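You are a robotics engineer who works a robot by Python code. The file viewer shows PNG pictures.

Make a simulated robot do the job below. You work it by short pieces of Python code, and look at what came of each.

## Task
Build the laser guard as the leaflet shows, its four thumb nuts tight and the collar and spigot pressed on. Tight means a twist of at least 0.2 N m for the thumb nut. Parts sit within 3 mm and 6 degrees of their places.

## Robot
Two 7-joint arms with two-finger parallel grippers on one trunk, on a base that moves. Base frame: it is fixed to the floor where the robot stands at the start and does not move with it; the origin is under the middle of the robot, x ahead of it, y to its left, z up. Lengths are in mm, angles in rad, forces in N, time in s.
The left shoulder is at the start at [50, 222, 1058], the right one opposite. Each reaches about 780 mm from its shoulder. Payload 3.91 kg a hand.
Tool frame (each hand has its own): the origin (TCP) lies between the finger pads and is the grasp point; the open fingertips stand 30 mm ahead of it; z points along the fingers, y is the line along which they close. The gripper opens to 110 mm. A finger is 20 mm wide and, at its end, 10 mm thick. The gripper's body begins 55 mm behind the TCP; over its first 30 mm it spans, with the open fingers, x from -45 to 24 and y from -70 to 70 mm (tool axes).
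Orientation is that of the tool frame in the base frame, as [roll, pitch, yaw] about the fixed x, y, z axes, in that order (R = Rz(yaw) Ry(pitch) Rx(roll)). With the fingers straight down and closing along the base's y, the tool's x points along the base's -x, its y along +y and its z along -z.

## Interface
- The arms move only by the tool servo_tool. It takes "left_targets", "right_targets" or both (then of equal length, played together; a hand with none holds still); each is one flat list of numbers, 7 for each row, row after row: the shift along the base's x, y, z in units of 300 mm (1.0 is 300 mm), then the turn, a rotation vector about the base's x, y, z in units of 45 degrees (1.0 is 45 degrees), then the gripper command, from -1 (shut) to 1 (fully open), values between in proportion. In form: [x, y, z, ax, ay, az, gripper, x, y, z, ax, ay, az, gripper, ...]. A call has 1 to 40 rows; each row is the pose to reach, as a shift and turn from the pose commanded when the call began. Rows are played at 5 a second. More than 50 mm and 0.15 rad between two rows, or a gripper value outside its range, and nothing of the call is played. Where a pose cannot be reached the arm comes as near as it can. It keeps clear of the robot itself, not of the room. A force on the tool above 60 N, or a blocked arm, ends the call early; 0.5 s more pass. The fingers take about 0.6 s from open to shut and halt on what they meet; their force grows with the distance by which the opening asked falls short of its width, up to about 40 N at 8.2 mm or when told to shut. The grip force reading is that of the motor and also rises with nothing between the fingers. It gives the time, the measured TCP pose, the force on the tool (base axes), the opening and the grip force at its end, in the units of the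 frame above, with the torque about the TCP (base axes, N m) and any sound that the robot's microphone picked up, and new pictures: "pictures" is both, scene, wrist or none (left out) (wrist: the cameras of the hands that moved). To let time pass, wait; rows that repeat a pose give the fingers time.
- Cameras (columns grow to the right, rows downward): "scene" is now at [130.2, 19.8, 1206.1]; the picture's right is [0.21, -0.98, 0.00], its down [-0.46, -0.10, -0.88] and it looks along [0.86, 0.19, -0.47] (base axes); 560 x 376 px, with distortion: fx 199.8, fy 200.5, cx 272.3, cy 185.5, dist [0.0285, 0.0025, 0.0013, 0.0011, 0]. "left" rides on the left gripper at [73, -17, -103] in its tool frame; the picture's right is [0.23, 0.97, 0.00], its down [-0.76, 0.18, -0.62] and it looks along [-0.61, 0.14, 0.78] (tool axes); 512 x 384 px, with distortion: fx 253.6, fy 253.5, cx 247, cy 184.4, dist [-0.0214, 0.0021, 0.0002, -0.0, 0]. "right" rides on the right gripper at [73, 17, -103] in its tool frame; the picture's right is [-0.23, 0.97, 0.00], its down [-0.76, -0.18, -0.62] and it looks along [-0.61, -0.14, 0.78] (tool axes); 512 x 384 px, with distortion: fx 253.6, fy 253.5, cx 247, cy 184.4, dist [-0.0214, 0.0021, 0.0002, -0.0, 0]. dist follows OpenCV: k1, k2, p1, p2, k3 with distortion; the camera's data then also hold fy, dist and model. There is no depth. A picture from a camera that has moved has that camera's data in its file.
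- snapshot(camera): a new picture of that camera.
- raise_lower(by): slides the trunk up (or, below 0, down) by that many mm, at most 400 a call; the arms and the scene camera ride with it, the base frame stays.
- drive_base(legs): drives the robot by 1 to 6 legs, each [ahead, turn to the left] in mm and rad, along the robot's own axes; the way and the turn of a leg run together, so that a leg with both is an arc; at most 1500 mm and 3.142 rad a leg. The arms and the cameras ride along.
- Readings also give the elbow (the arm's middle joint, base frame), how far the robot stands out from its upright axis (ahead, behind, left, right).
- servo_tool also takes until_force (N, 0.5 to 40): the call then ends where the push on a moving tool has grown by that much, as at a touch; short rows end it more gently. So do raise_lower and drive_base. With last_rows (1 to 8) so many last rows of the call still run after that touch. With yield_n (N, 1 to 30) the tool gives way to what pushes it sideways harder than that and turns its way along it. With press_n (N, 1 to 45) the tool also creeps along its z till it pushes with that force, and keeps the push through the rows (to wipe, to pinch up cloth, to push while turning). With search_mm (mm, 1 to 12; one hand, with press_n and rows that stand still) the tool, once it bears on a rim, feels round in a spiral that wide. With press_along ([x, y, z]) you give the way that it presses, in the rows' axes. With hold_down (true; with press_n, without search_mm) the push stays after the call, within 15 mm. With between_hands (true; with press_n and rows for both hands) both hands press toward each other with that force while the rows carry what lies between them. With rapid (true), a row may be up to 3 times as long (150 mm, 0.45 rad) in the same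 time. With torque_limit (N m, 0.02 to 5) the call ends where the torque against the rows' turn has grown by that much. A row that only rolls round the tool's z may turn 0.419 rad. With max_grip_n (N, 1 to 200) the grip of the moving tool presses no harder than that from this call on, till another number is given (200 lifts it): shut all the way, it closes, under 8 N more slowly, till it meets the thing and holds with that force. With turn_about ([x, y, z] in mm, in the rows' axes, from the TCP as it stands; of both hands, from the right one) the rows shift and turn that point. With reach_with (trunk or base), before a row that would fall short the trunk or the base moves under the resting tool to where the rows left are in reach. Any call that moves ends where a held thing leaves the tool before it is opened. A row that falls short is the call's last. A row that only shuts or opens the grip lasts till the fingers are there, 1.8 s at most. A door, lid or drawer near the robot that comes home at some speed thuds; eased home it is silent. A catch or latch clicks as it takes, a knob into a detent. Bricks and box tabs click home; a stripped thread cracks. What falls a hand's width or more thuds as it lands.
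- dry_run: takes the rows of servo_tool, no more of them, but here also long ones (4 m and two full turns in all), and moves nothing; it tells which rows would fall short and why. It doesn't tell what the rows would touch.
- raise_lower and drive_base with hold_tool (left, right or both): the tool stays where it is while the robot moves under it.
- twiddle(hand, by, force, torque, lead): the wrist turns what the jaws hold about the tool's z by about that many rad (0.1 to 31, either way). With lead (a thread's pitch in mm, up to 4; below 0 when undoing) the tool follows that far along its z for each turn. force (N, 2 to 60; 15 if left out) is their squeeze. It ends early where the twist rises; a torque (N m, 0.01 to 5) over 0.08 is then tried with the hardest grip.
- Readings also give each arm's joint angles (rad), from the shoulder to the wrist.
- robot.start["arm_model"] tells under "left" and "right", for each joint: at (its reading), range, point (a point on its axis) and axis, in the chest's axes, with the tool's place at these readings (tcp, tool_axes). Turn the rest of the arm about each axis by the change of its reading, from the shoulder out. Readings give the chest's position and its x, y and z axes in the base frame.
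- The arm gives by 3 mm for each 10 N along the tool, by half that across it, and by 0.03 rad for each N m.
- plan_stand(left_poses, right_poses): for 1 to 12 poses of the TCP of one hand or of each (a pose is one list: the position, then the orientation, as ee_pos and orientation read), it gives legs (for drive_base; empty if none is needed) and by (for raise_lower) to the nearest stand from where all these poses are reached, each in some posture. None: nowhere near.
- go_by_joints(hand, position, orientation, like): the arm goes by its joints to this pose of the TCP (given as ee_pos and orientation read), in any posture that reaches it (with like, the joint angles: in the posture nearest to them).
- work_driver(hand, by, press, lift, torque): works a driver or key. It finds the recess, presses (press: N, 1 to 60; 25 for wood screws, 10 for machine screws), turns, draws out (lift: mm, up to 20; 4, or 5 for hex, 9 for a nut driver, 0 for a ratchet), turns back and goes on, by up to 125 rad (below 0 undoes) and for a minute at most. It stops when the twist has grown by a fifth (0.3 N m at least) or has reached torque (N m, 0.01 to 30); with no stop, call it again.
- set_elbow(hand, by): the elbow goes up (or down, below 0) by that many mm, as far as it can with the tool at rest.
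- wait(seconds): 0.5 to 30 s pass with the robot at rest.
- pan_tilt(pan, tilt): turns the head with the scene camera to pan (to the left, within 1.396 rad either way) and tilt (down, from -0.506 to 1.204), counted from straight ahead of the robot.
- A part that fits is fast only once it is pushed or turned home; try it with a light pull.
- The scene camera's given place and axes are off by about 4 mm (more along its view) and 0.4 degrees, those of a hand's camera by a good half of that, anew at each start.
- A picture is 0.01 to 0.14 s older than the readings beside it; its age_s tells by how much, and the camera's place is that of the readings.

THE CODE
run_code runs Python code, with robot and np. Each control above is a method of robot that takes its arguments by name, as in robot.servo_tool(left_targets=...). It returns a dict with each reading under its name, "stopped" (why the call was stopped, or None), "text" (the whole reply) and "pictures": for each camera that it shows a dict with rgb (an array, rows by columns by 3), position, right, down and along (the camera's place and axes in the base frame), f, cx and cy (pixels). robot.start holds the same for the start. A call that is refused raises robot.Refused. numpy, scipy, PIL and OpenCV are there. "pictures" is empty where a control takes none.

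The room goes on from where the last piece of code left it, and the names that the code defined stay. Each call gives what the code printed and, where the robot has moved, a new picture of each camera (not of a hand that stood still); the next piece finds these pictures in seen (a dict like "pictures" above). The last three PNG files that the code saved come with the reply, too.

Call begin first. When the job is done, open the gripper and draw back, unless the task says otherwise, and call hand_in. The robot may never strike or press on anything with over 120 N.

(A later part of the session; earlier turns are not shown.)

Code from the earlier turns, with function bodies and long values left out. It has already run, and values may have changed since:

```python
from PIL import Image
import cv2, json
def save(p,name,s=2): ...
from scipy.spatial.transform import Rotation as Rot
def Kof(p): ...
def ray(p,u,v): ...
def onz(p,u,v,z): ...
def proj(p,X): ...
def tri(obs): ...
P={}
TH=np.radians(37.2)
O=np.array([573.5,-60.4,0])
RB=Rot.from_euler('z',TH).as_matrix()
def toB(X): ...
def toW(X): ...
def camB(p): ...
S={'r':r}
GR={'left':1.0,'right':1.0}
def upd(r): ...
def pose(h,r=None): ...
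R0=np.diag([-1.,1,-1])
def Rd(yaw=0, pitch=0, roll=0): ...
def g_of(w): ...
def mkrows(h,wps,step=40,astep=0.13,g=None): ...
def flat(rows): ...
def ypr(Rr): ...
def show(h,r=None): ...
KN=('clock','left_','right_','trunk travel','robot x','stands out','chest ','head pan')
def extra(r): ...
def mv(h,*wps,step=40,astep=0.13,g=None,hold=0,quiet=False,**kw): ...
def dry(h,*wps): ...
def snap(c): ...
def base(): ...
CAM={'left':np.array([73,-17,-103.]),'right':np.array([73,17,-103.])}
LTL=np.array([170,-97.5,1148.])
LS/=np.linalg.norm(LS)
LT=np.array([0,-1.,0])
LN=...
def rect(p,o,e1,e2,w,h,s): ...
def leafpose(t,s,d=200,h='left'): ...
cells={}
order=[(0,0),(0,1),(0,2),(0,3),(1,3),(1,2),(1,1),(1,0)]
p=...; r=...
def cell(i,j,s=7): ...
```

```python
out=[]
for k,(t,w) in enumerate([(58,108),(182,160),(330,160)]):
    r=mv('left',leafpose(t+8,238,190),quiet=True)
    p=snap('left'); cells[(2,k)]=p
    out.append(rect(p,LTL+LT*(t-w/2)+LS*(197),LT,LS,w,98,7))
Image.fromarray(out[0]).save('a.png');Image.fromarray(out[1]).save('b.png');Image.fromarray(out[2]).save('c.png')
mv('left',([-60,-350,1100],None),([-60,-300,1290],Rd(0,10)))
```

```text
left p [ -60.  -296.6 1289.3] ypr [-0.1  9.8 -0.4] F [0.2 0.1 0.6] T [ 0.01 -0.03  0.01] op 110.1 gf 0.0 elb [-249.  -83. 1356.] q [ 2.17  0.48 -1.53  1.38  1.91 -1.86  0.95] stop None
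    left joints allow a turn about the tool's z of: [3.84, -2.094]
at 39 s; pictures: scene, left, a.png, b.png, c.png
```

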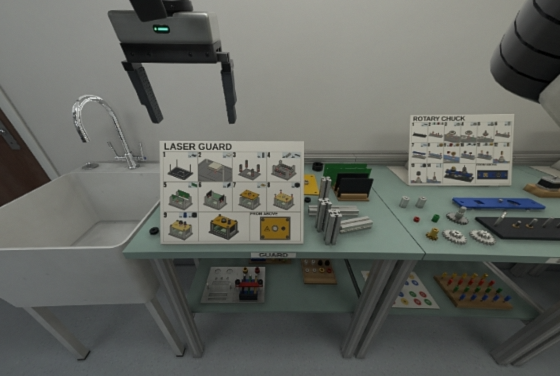

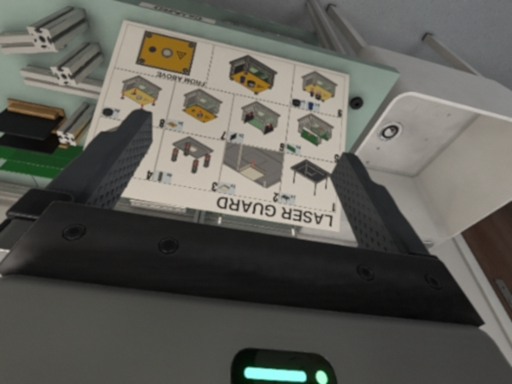

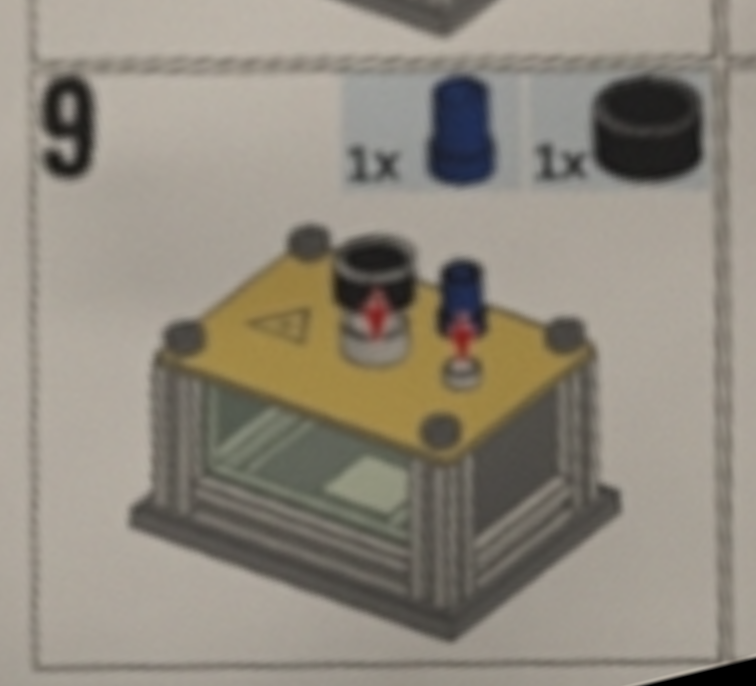

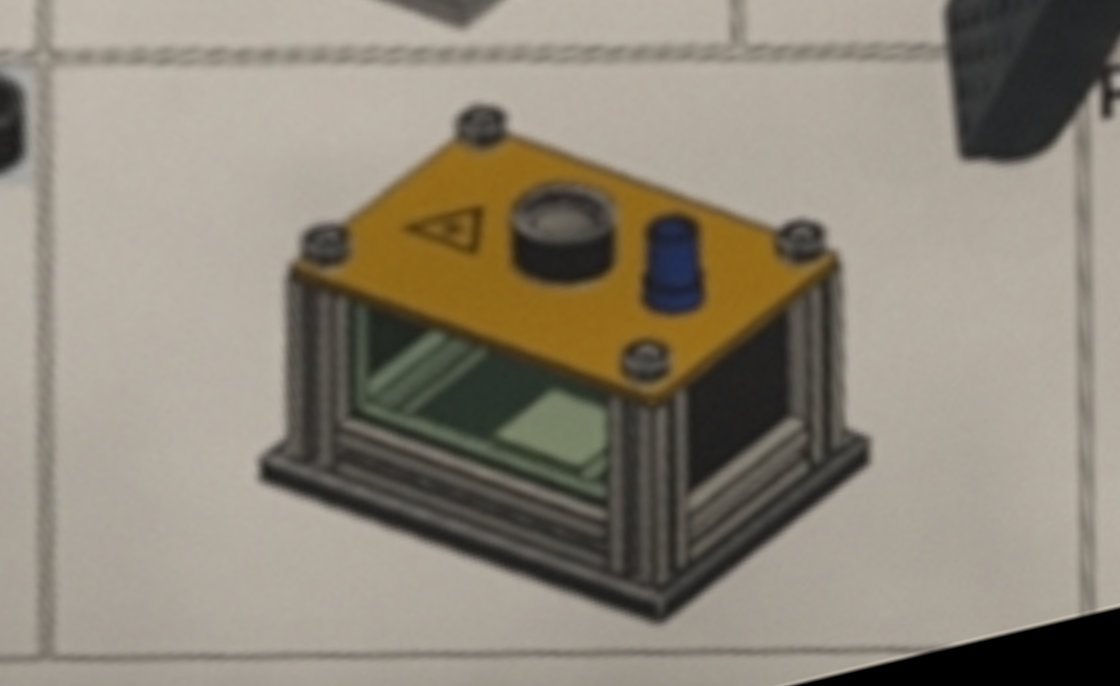

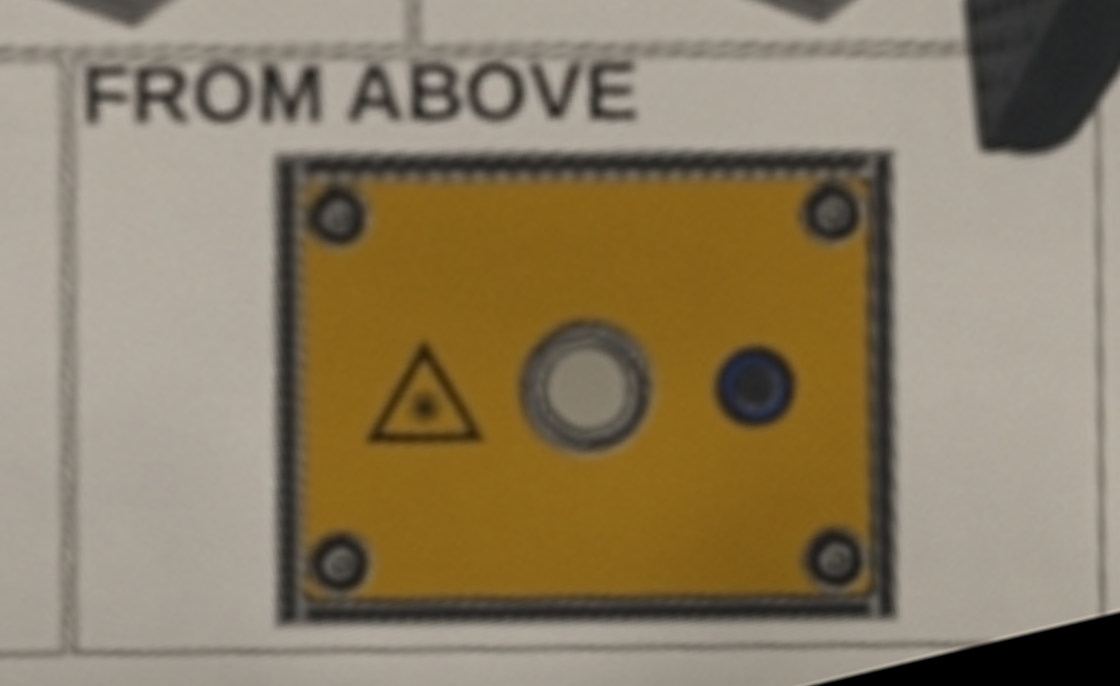

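```python
dry('left',([-350,-100,1200],Rd(0,0)))
dry('right',([-350,-800,1200],Rd(0,0)))
dry('left',([-380,-30,950],Rd(0,0)))
```

```text
left hand would fall short: row 4 (row 4: joint 1, 6 at its end (1 is at the shoulder); short by 42.0 mm and 0.017 rad; another posture of the arm reaches the last pose; with reach_with the robot looks for a place from which the rows are in reach)
every row is in reach
left hand would fall short: row 4, 5, 6 (row 4: joint 4 at its end (1 is at the shoulder); short by 12.0 mm and 0.0 rad; the last pose is in reach with the trunk moved by -200.0 mm; with reach_with the robot looks for a place from which the rows are in reach)
at 39 s; pictures: scene
```

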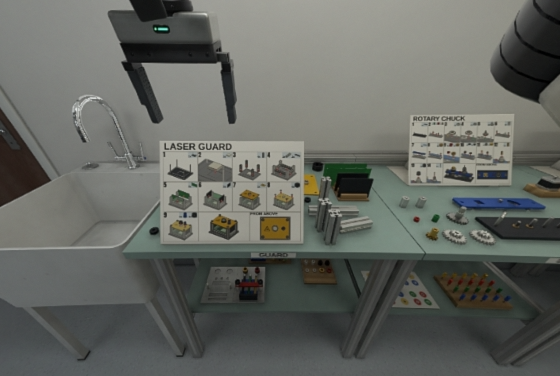

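```python
mv('left',([-100,-280,1270],Rd(-90,0)),([-100,-280,1270],Rd(-170,0)))
p=snap('left');P['self']=p;save(p,'a.png',2)
```

```text
left p [ -99.  -280.4 1267.9] ypr [-1.7e+02  5.0e-01 -1.0e-01] F [-0.1 -0.7 -0.5] T [ 0.   -0.03  0.02] op 110.1 gf 0.1 elb [-263.  -66. 1363.] q [ 2.22  0.55 -1.66  1.46  2.12 -1.88 -1.99] stop None
    left joints allow a turn about the tool's z of: [1.047, -5.411]
at 45 s; pictures: scene, left, a.png
```

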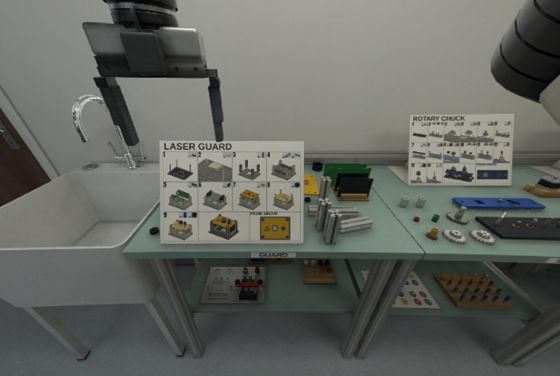

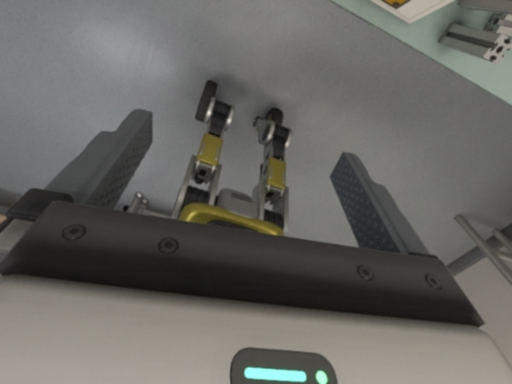

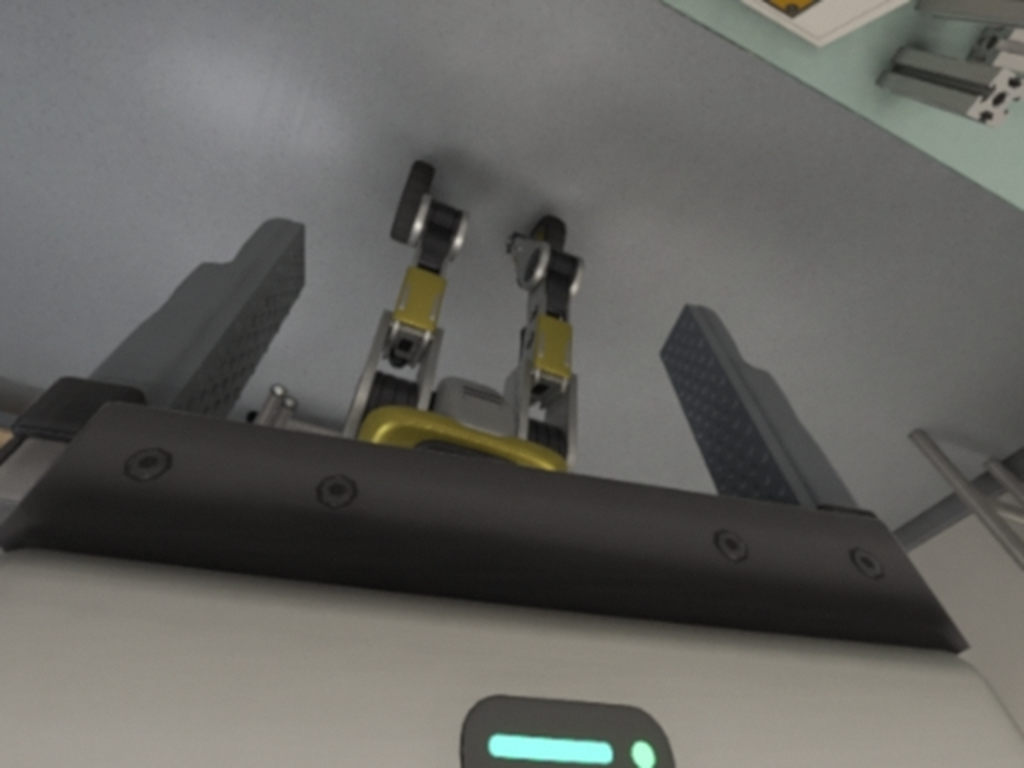

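```python
p=P['self']
print(onz(p,211,82,100).round(),onz(p,275,109,100).round())
dry('left',([-150,-150,1100],Rd(-140,20)))
mv('left',([-150,-150,1130],Rd(-140,20)))
p=snap('left');P['self2']=p;save(p,'a.png',2)
```

```text
[-451. -240.  100.] [-451. -588.  100.]
every row is in reach
left p [-150.  -151.2 1131.4] ypr [-140.1   19.9    0.4] F [ 0.3  0.2 -0.1] T [-0.01 -0.02  0.02] op 110.1 gf 0.0 elb [-337.   55. 1268.] q [ 2.06  1.1  -1.83  1.78  2.17 -1.75 -1.72] stop None
    left joints allow a turn about the tool's z of: [1.222, -4.887]
at 46 s; pictures: scene, left, a.png
```

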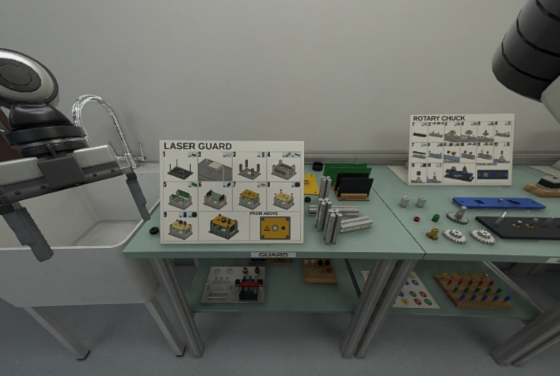

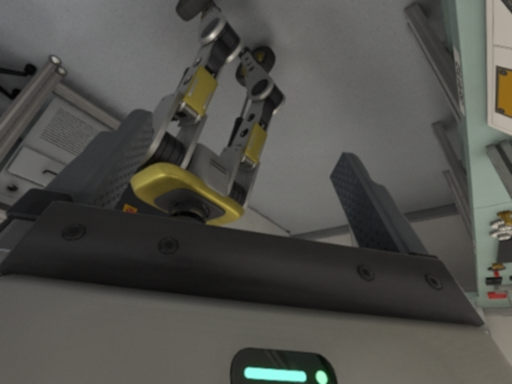

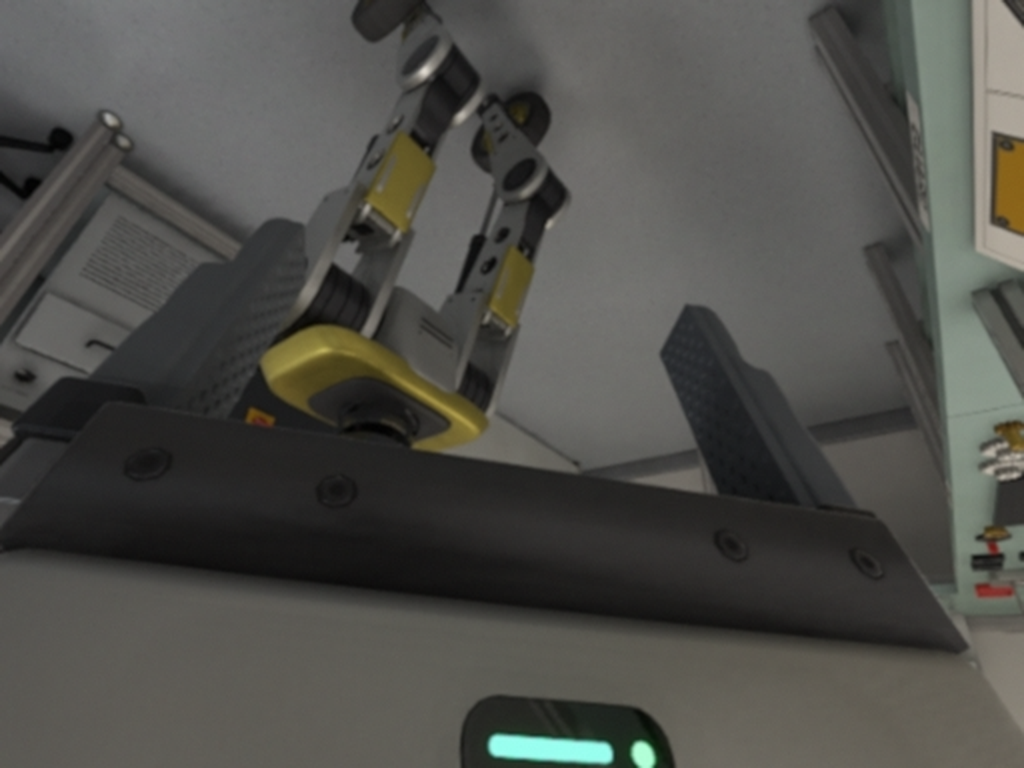

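```python
a,b=P['self'],P['self2']
print('kneeL',tri([(a,222,108),(b,229,42)]))
print('kneeR',tri([(a,283,133),(b,277,94)]))
print('hipL',tri([(a,193,205),(b,165,165)]))
print('hipR',tri([(a,279,229),(b,240,206)]))
print('thigh',tri([(a,207,165),(b,190,112)]))
print('shelf edge', [onz(P['s2'],194,312,z).round() for z in (350,400,450,500)])
mv('left',([-130,-200,1280],Rd(-90,0)),([-100,-230,1300],Rd(0,0)))
base()
```

```text
kneeL (array([-380.64170306, -305.97265294,  526.3907247 ]), [2.6693748525242067, 2.669374852524173])
kneeR (array([-402.1376028 , -567.32107396,  458.06870198]), [5.4879872434139525, 5.4879872434141])
hipL (array([-508.32615548, -300.73070605,  887.99508552]), [2.0783913729836194, 2.0783913729837957])
hipR (array([-517.4080324 , -563.37091305,  869.02800585]), [1.4207554035667302, 1.42075540356661])
thigh (array([-485.93546004, -311.4947391 ,  726.96960516]), [1.7393296145168682, 1.7393296145169184])
shelf edge [array([107., -58., 350.]), array([ 82., -76., 400.]), array([ 57., -95., 450.]), array([  31., -113.,  500.])]
left p [-100.1 -230.2 1299.9] ypr [ 0.1  0.1 -0.1] F [-0.4  0.2  1.1] T [0.03 0.01 0.02] op 110.1 gf 0.0 elb [-321.  -61. 1416.] q [ 2.56  0.55 -2.11  1.4   2.35 -1.78  0.7 ] stop None
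    left joints allow a turn about the tool's z of: [3.84, -2.443]
base [-527.3 -423.7    0. ] 0.16 chest z 1202.0 [-444.0, 39.0] [472.0, 293.0, 438.0, 530.0]
at 51 s; pictures: scene, left
```

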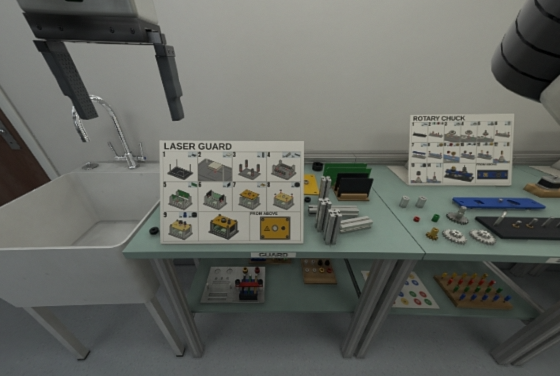

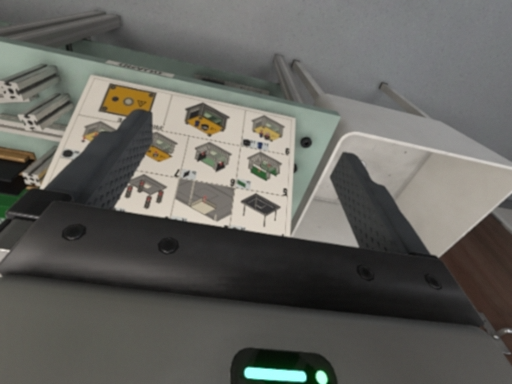

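```python
upd(robot.raise_lower(by=35))
upd(robot.drive_base(legs=[[290,0]]));base();print(S['r']['stopped'],extra(S['r']))
upd(robot.pan_tilt(pan=0,tilt=0.85));P['s3']=camB(S['r']['pictures']['scene']);save(P['s3'],'a.png',3)
P['l3']=snap('left');show('left');show('right')
```

```text
base [-236.5 -425.1    0. ] 0.1 chest z 1237.5 [-478.0, 4.0] [473.0, 293.0, 438.0, 530.0]
None 
left p [ 187.  -229.5 1334.3] ypr [ 0.2  0.1 -0.1] F [-0.3 -0.2 -0.2] T [ 0.01 -0.02  0.  ] op 110.1 gf 0.1 elb [ -32.  -64. 1448.] q [ 2.56  0.55 -2.12  1.4   2.35 -1.78  0.7 ] stop None
right p [  68.  -885.5 1341.2] ypr [ 0.  -0.1  0. ] F [0.6 0.4 0.2] T [-0.01  0.01 -0.03] op 110.0 gf 0.1 elb [  63. -625. 1403.] q [ 2.13 -0.12  1.18  1.49  1.    2.01  1.53] stop None
at 55 s; pictures: scene, right, left, a.png
```

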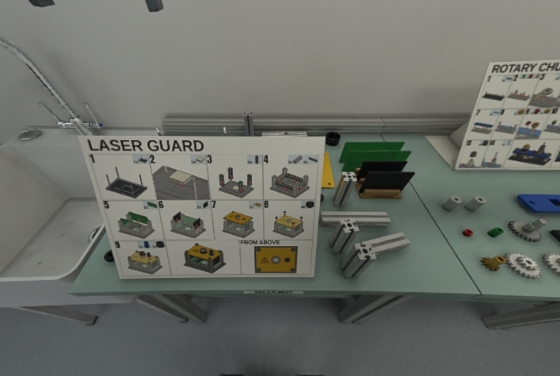

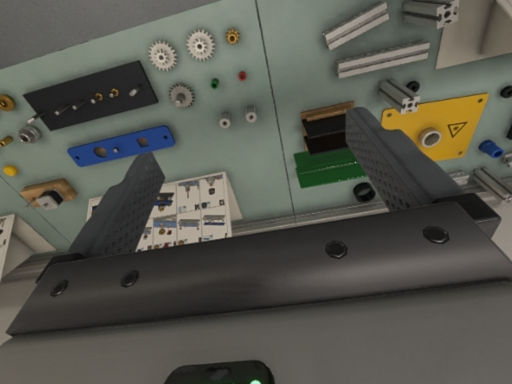

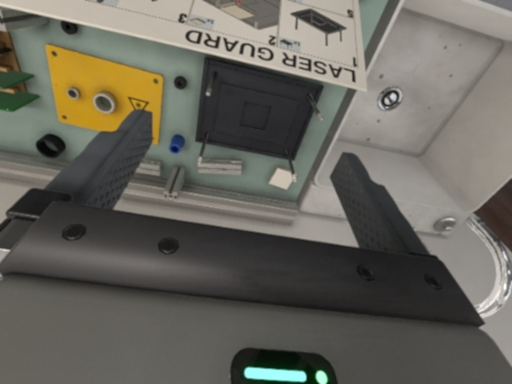

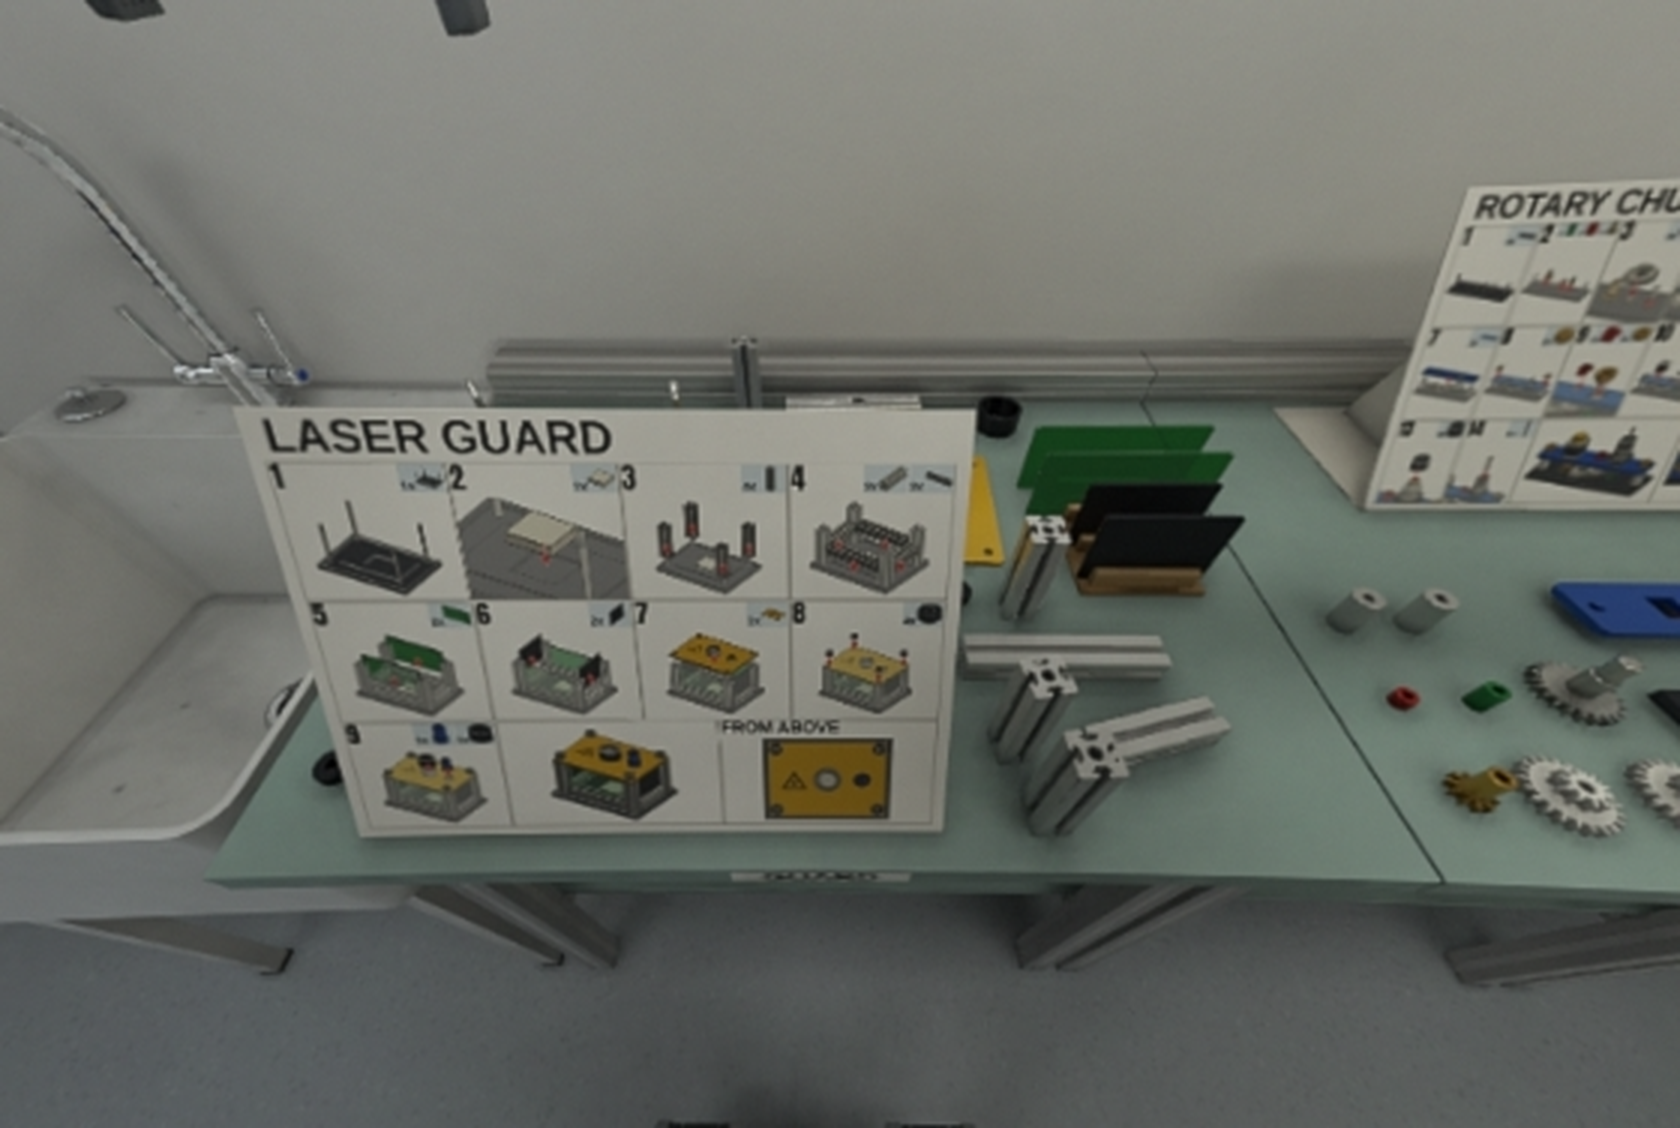

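```python
from PIL import ImageDraw
def top(p,x0,x1,y0,y1,z=880,s=2,grid=50,marks=(),gain=1.0,gamma=1.0):
    # picture: up = +X, left = +Y
    im=rect(p,[x1,y1,z],[0,-1,0],[-1,0,0],y1-y0,x1-x0,s)
    if gain!=1 or gamma!=1: im=(np.clip((im/255.)**gamma*gain,0,1)*255).astype('u1')
    im=Image.fromarray(im); d=ImageDraw.Draw(im,'RGBA')
    if grid:
        for x in np.arange(np.ceil(x0/grid)*grid,x1,grid):
            d.line([(0,(x1-x)*s),(im.width,(x1-x)*s)],fill=(255,0,0,60)); d.text((2,(x1-x)*s),'%d'%x,fill=(255,0,0,255))
        for y in np.arange(np.ceil(y0/grid)*grid,y1,grid):
            d.line([((y1-y)*s,0),((y1-y)*s,im.height)],fill=(255,0,0,60)); d.text(((y1-y)*s+2,2),'%d'%y,fill=(255,0,0,255))
    for m in marks:
        u,v=(y1-m[1])*s,(x1-m[0])*s; d.line([(u-6,v),(u+6,v)],fill=(0,255,255,255)); d.line([(u,v-6),(u,v+6)],fill=(0,255,255,255))
    return im
mv('left',([270,-170,1260],Rd(0,0)))
P['l4']=snap('left');top(P['l4'],100,620,-500,50,s=2.5).save('a.png')
dry('left',([270,-430,1260],Rd(0,0)))
mv('left',([250,-420,1260],Rd(0,0)))
P['l5']=snap('left');top(P['l5'],100,620,-800,-200,s=2.5).save('b.png')
```

```text
left p [ 270.7 -170.5 1260. ] ypr [ 0.1  0.1 -0.1] F [-0.7  0.1 -1.4] T [-0.   -0.02 -0.04] op 110.1 gf 0.0 elb [   8.  -56. 1408.] q [ 2.33  0.56 -2.19  1.2   2.2  -1.67  0.47] stop None
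    left joints allow a turn about the tool's z of: [3.491, -2.618]
every row is in reach
left p [ 249.7 -423.1 1259.1] ypr [-0.3 -0.1  0.1] F [ 0.4  0.7 -0.3] T [0.03 0.02 0.  ] op 110.1 gf 0.1 elb [  52. -217. 1416.] q [ 2.26  0.   -2.05  1.    2.38 -1.63  0.83] stop None
    left joints allow a turn about the tool's z of: [4.014, -2.269]
at 59 s; pictures: scene, left, a.png, b.png
```

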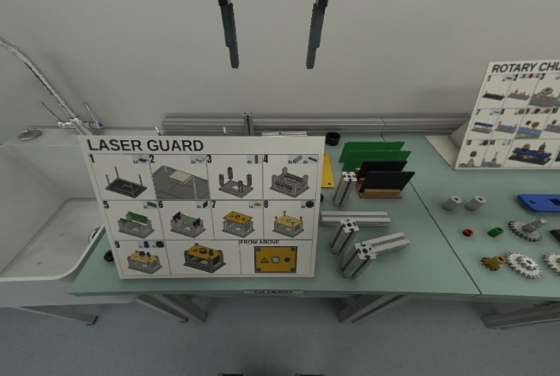

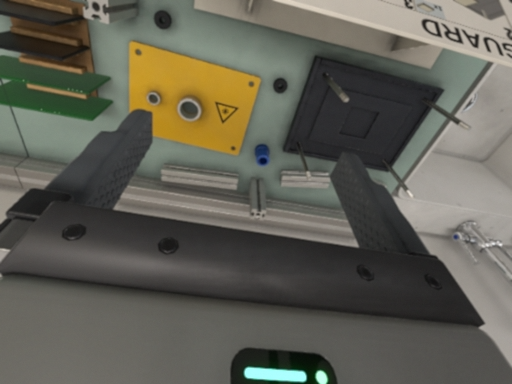

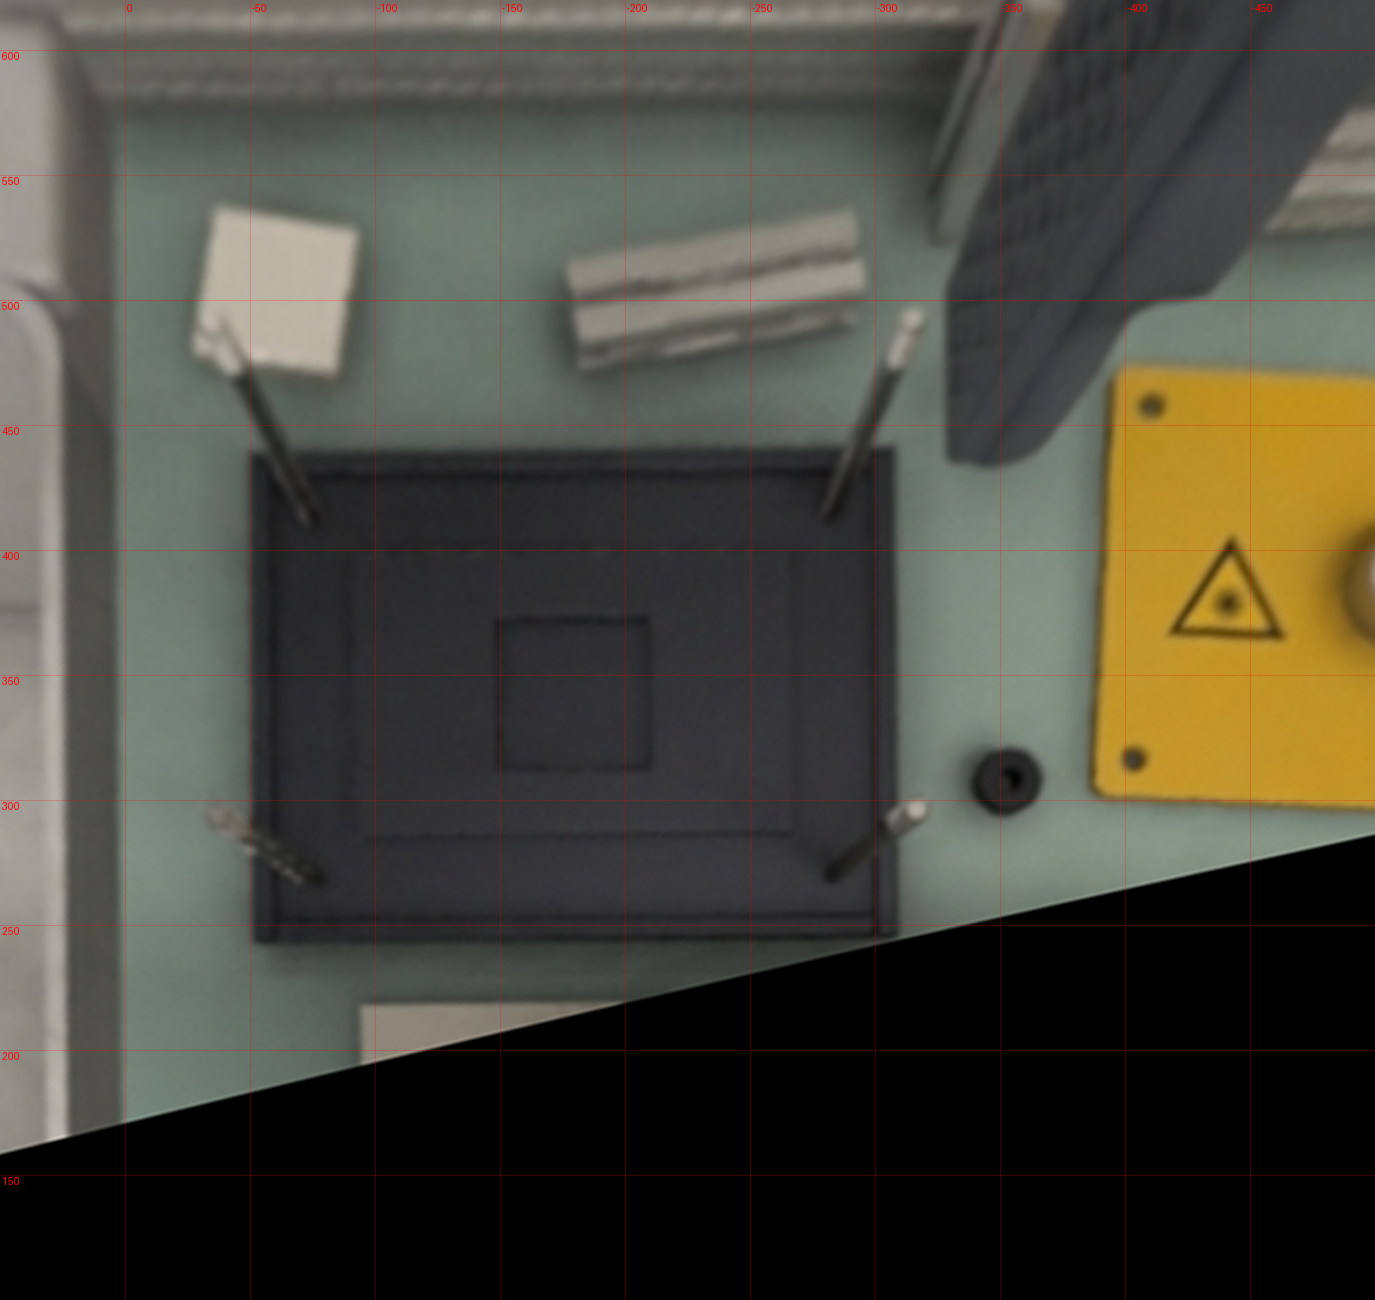

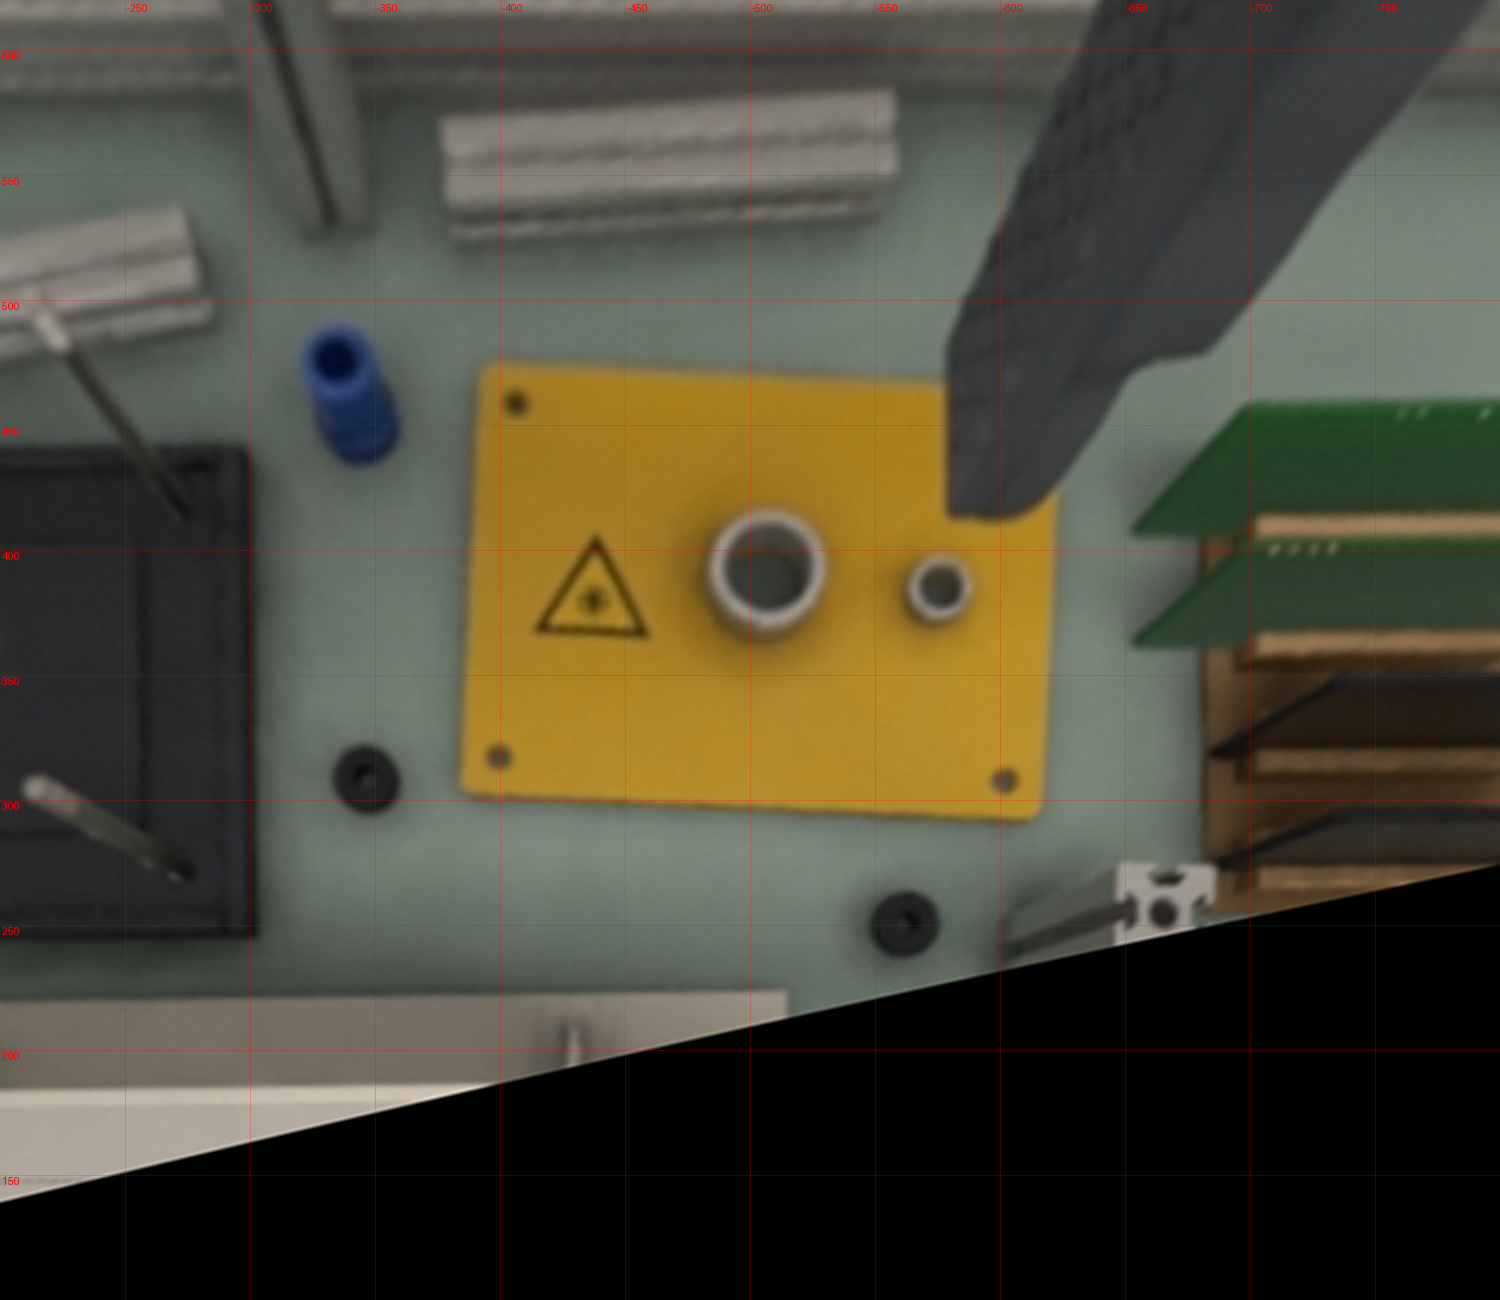

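```python
dry('right',([-50,-800,1100],Rd(90,10)))
mv('right',([0,-830,1200],Rd(60,5)),([-50,-790,1080],Rd(100,10)))
p=snap('right');P['self3']=p;save(p,'a.png',3)
```

```text
every row is in reach
right p [ -51.9 -790.2 1080.6] ypr [100.2  10.1  -0. ] F [ 0.4  0.5 -0.4] T [ 0.   -0.03 -0.03] op 110.0 gf 0.1 elb [  59. -586. 1393.] q [ 2.16 -0.28  1.82  2.48  1.14  1.24 -0.62] stop None
    right joints allow a turn about the tool's z of: [3.84, -3.316]
at 62 s; pictures: scene, right, a.png
```

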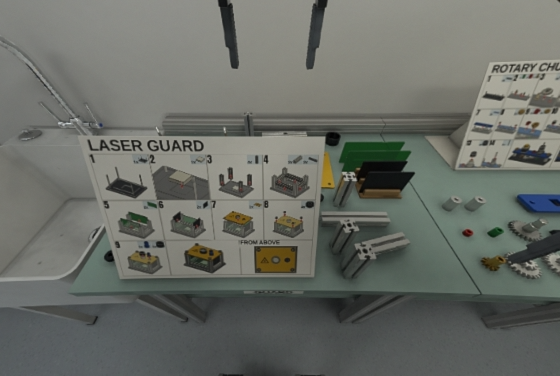

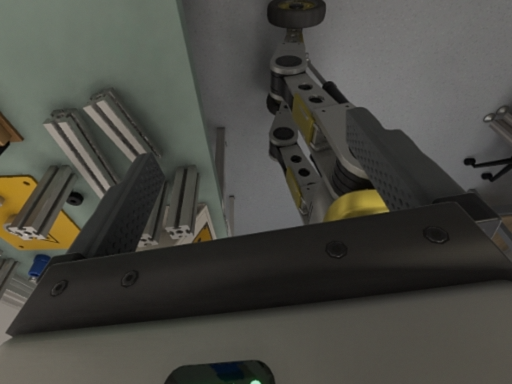

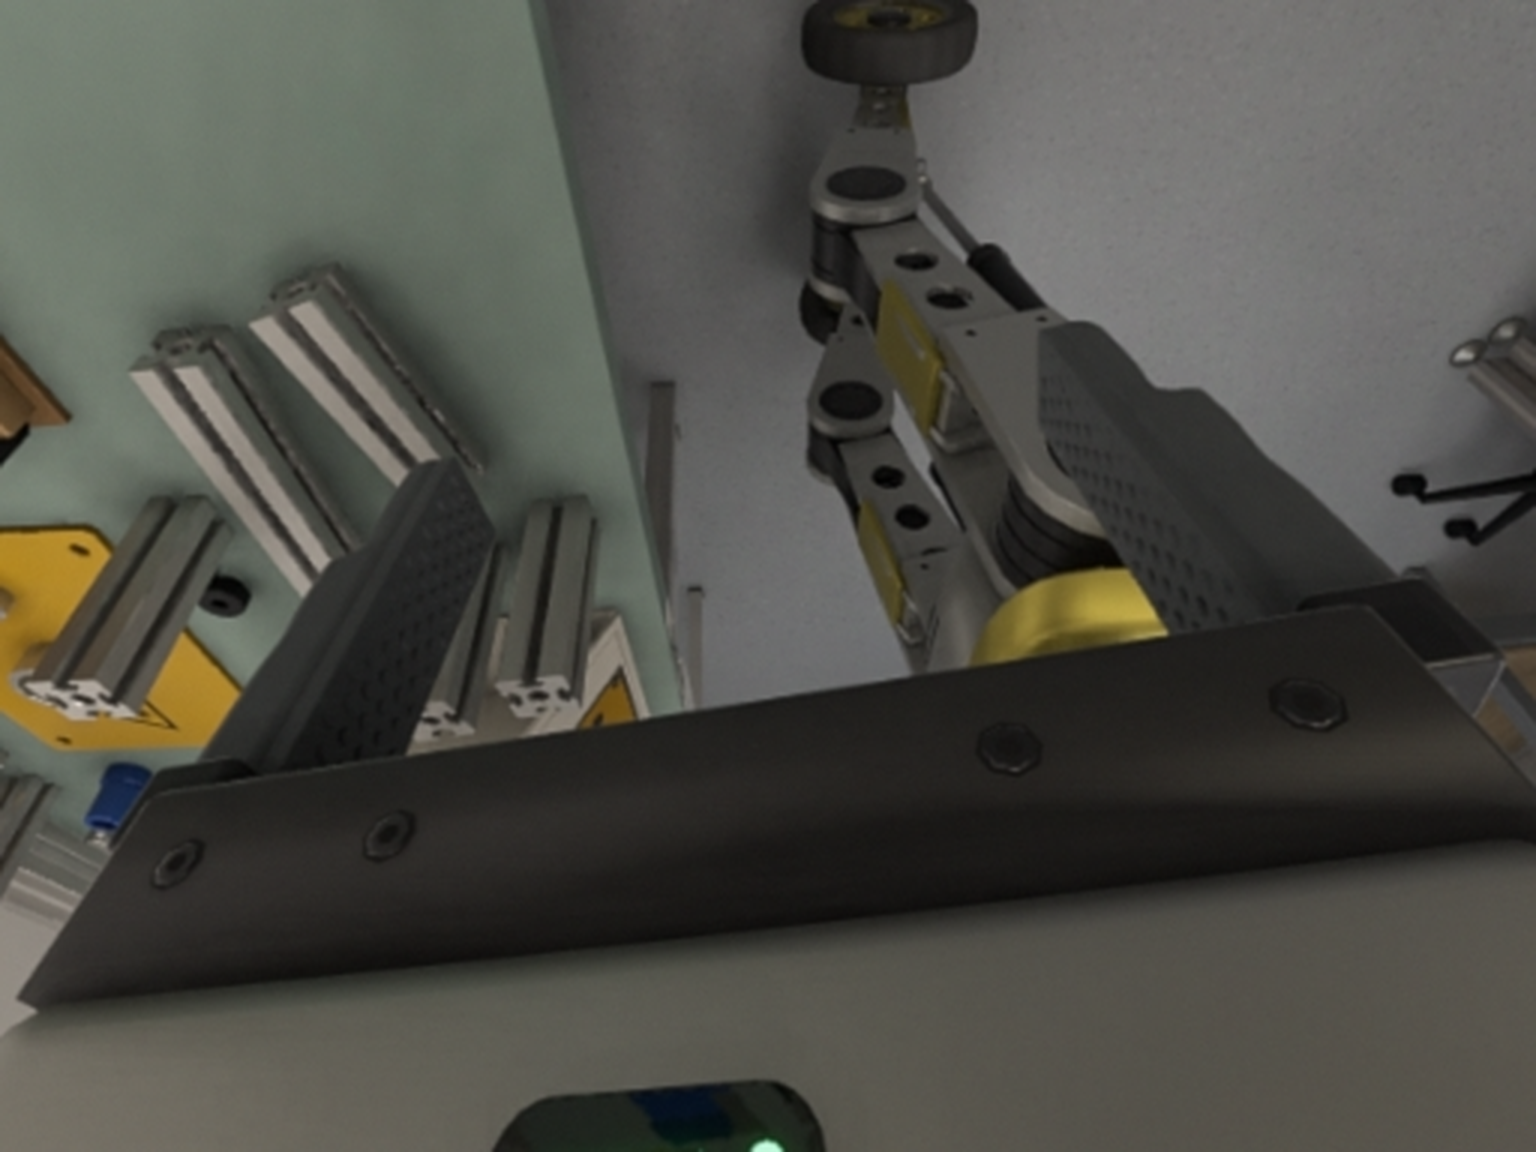

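```python
def ony(p,u,v,y):
    o,d=ray(p,u,v); return o+d*(y-o[1])/d[1]
p=P['self3']
print('knee',ony(p,270,70,-580),'hip',ony(p,324,222,-570),'wheel',ony(p,267,12,-620),'thigh',ony(p,310,142,-560),'thigh2',ony(p,305,222,-300))
mv('right',([-90,-850,1150],Rd(105,50)))
p=snap('right');P['self4']=p;save(p,'a.png',3)
```

```text
knee [-124.78678706 -580.          509.32890276] hip [-154.6149879  -570.          975.91199131] wheel [-150.63770251 -620.          148.23760675] thigh [-174.92496528 -560.          786.76716879] thigh2 [-193.78229418 -300.          803.55526139]
right p [ -87.5 -849.3 1151. ] ypr [104.2  50.    0.7] F [-1.4  0.   0.1] T [ 0.04  0.02 -0.02] op 110.0 gf 0.1 elb [  43. -747. 1395.] q [ 2.19  0.27  1.74  1.91  0.54  1.8  -0.62] stop None
    right joints allow a turn about the tool's z of: [3.84, -2.967]
at 64 s; pictures: scene, right, a.png
```

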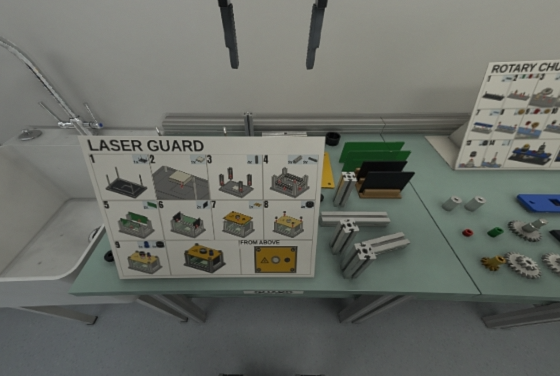

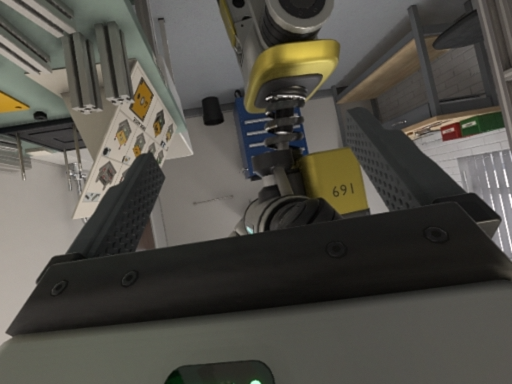

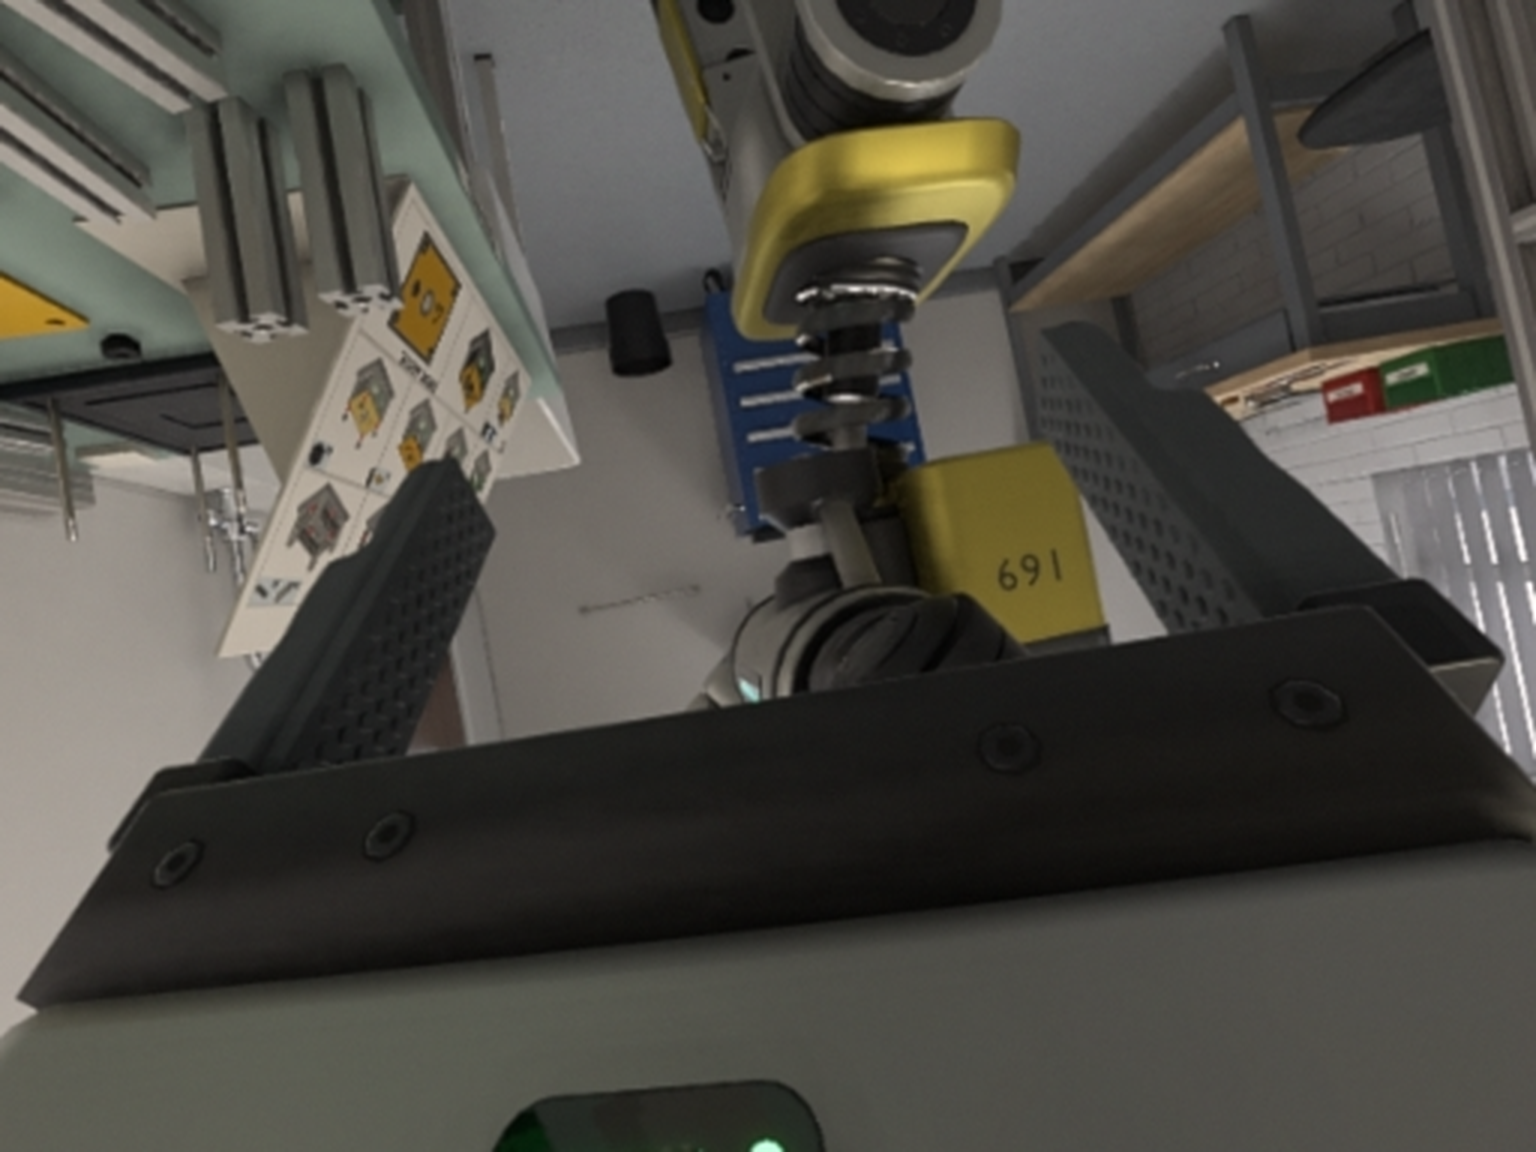

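```python
p=P['self4']
print('col',ony(p,286,98,-425).round(),'hipfront',ony(p,246,92,-425).round(),ony(p,256,57,-560).round(),ony(p,245,105,-300).round(),'hipback',ony(p,339,50,-560).round(),'chest',ony(p,245,218,-425).round(),ony(p,245,218,-560).round())
print(tri([(P['self3'],331,205),(p,262,52)]))
AM=robot.start['arm_model']
def chest(r=None):
    r=r or S['r']; return toB(r['chest position']), RB.T@np.array(r['chest axes']).T
def fk(h,q,ch=None):
    m=AM[h]; c,A=ch or chest()
    Rc=np.eye(3);t=np.zeros(3);pts=[];axs=[]
    for i in range(7):
        pt=np.array(m['point'][i]);ax=np.array(m['axis'][i]);ax=ax/np.linalg.norm(ax)
        pts.append(c+A@(Rc@pt+t));axs.append(A@Rc@ax)
        Ri=Rot.from_rotvec(ax*(q[i]-m['at'][i])).as_matrix()
        t=t+Rc@(pt-Ri@pt);Rc=Rc@Ri
    return c+A@(Rc@np.array(m['tcp'])+t), A@Rc@np.array(m['tool_axes']).T, np.array(pts),np.array(axs)
for h in('left','right'):
    t,Rr,pts,axs=fk(h,S['r'][h+'_joint angles']); print(t.round(1),pose(h)[0].round(1),ypr(Rr).round(1),pts.round())
print(robot.plan_stand(right_poses=[list(toW([540,-465,925]))+list(Rot.from_matrix(RB@Rd(90,0)).as_euler('xyz'))])['text'])
```

```text
col [-262. -425.  963.] hipfront [-174. -425.  936.] [-177. -560.  933.] [-187. -300.  921.] hipback [-329. -560.  938.] chest [-121. -425. 1212.] [-109. -560. 1199.]
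(array([-218.55430705, -452.36397559,  863.50236484]), [1.2763873132001078, 1.2763873132001813])
[ 250.8 -422.  1259.1] [ 251.  -422.9 1259.4] [-0.4  0.  -0. ] [[-186. -267. 1236.]
 [-186. -202. 1236.]
 [-117. -202. 1293.]
 [  49. -218. 1419.]
 [ 120. -276. 1439.]
 [ 251. -422. 1449.]
 [ 251. -422. 1394.]]
[ -86.3 -849.9 1150.4] [ -87.5 -849.3 1151. ] [104.3  50.    0.8] [[-186. -582. 1236.]
 [-186. -647. 1236.]
 [-116. -671. 1286.]
 [  45. -746. 1396.]
 [  25. -832. 1362.]
 [ -48. -990. 1273.]
 [ -59. -950. 1237.]]
legs: [[0.0, -1.571], [75.0, 0.0], [0.0, 3.142]]
by: -100.0
at 64 s; pictures: scene
```

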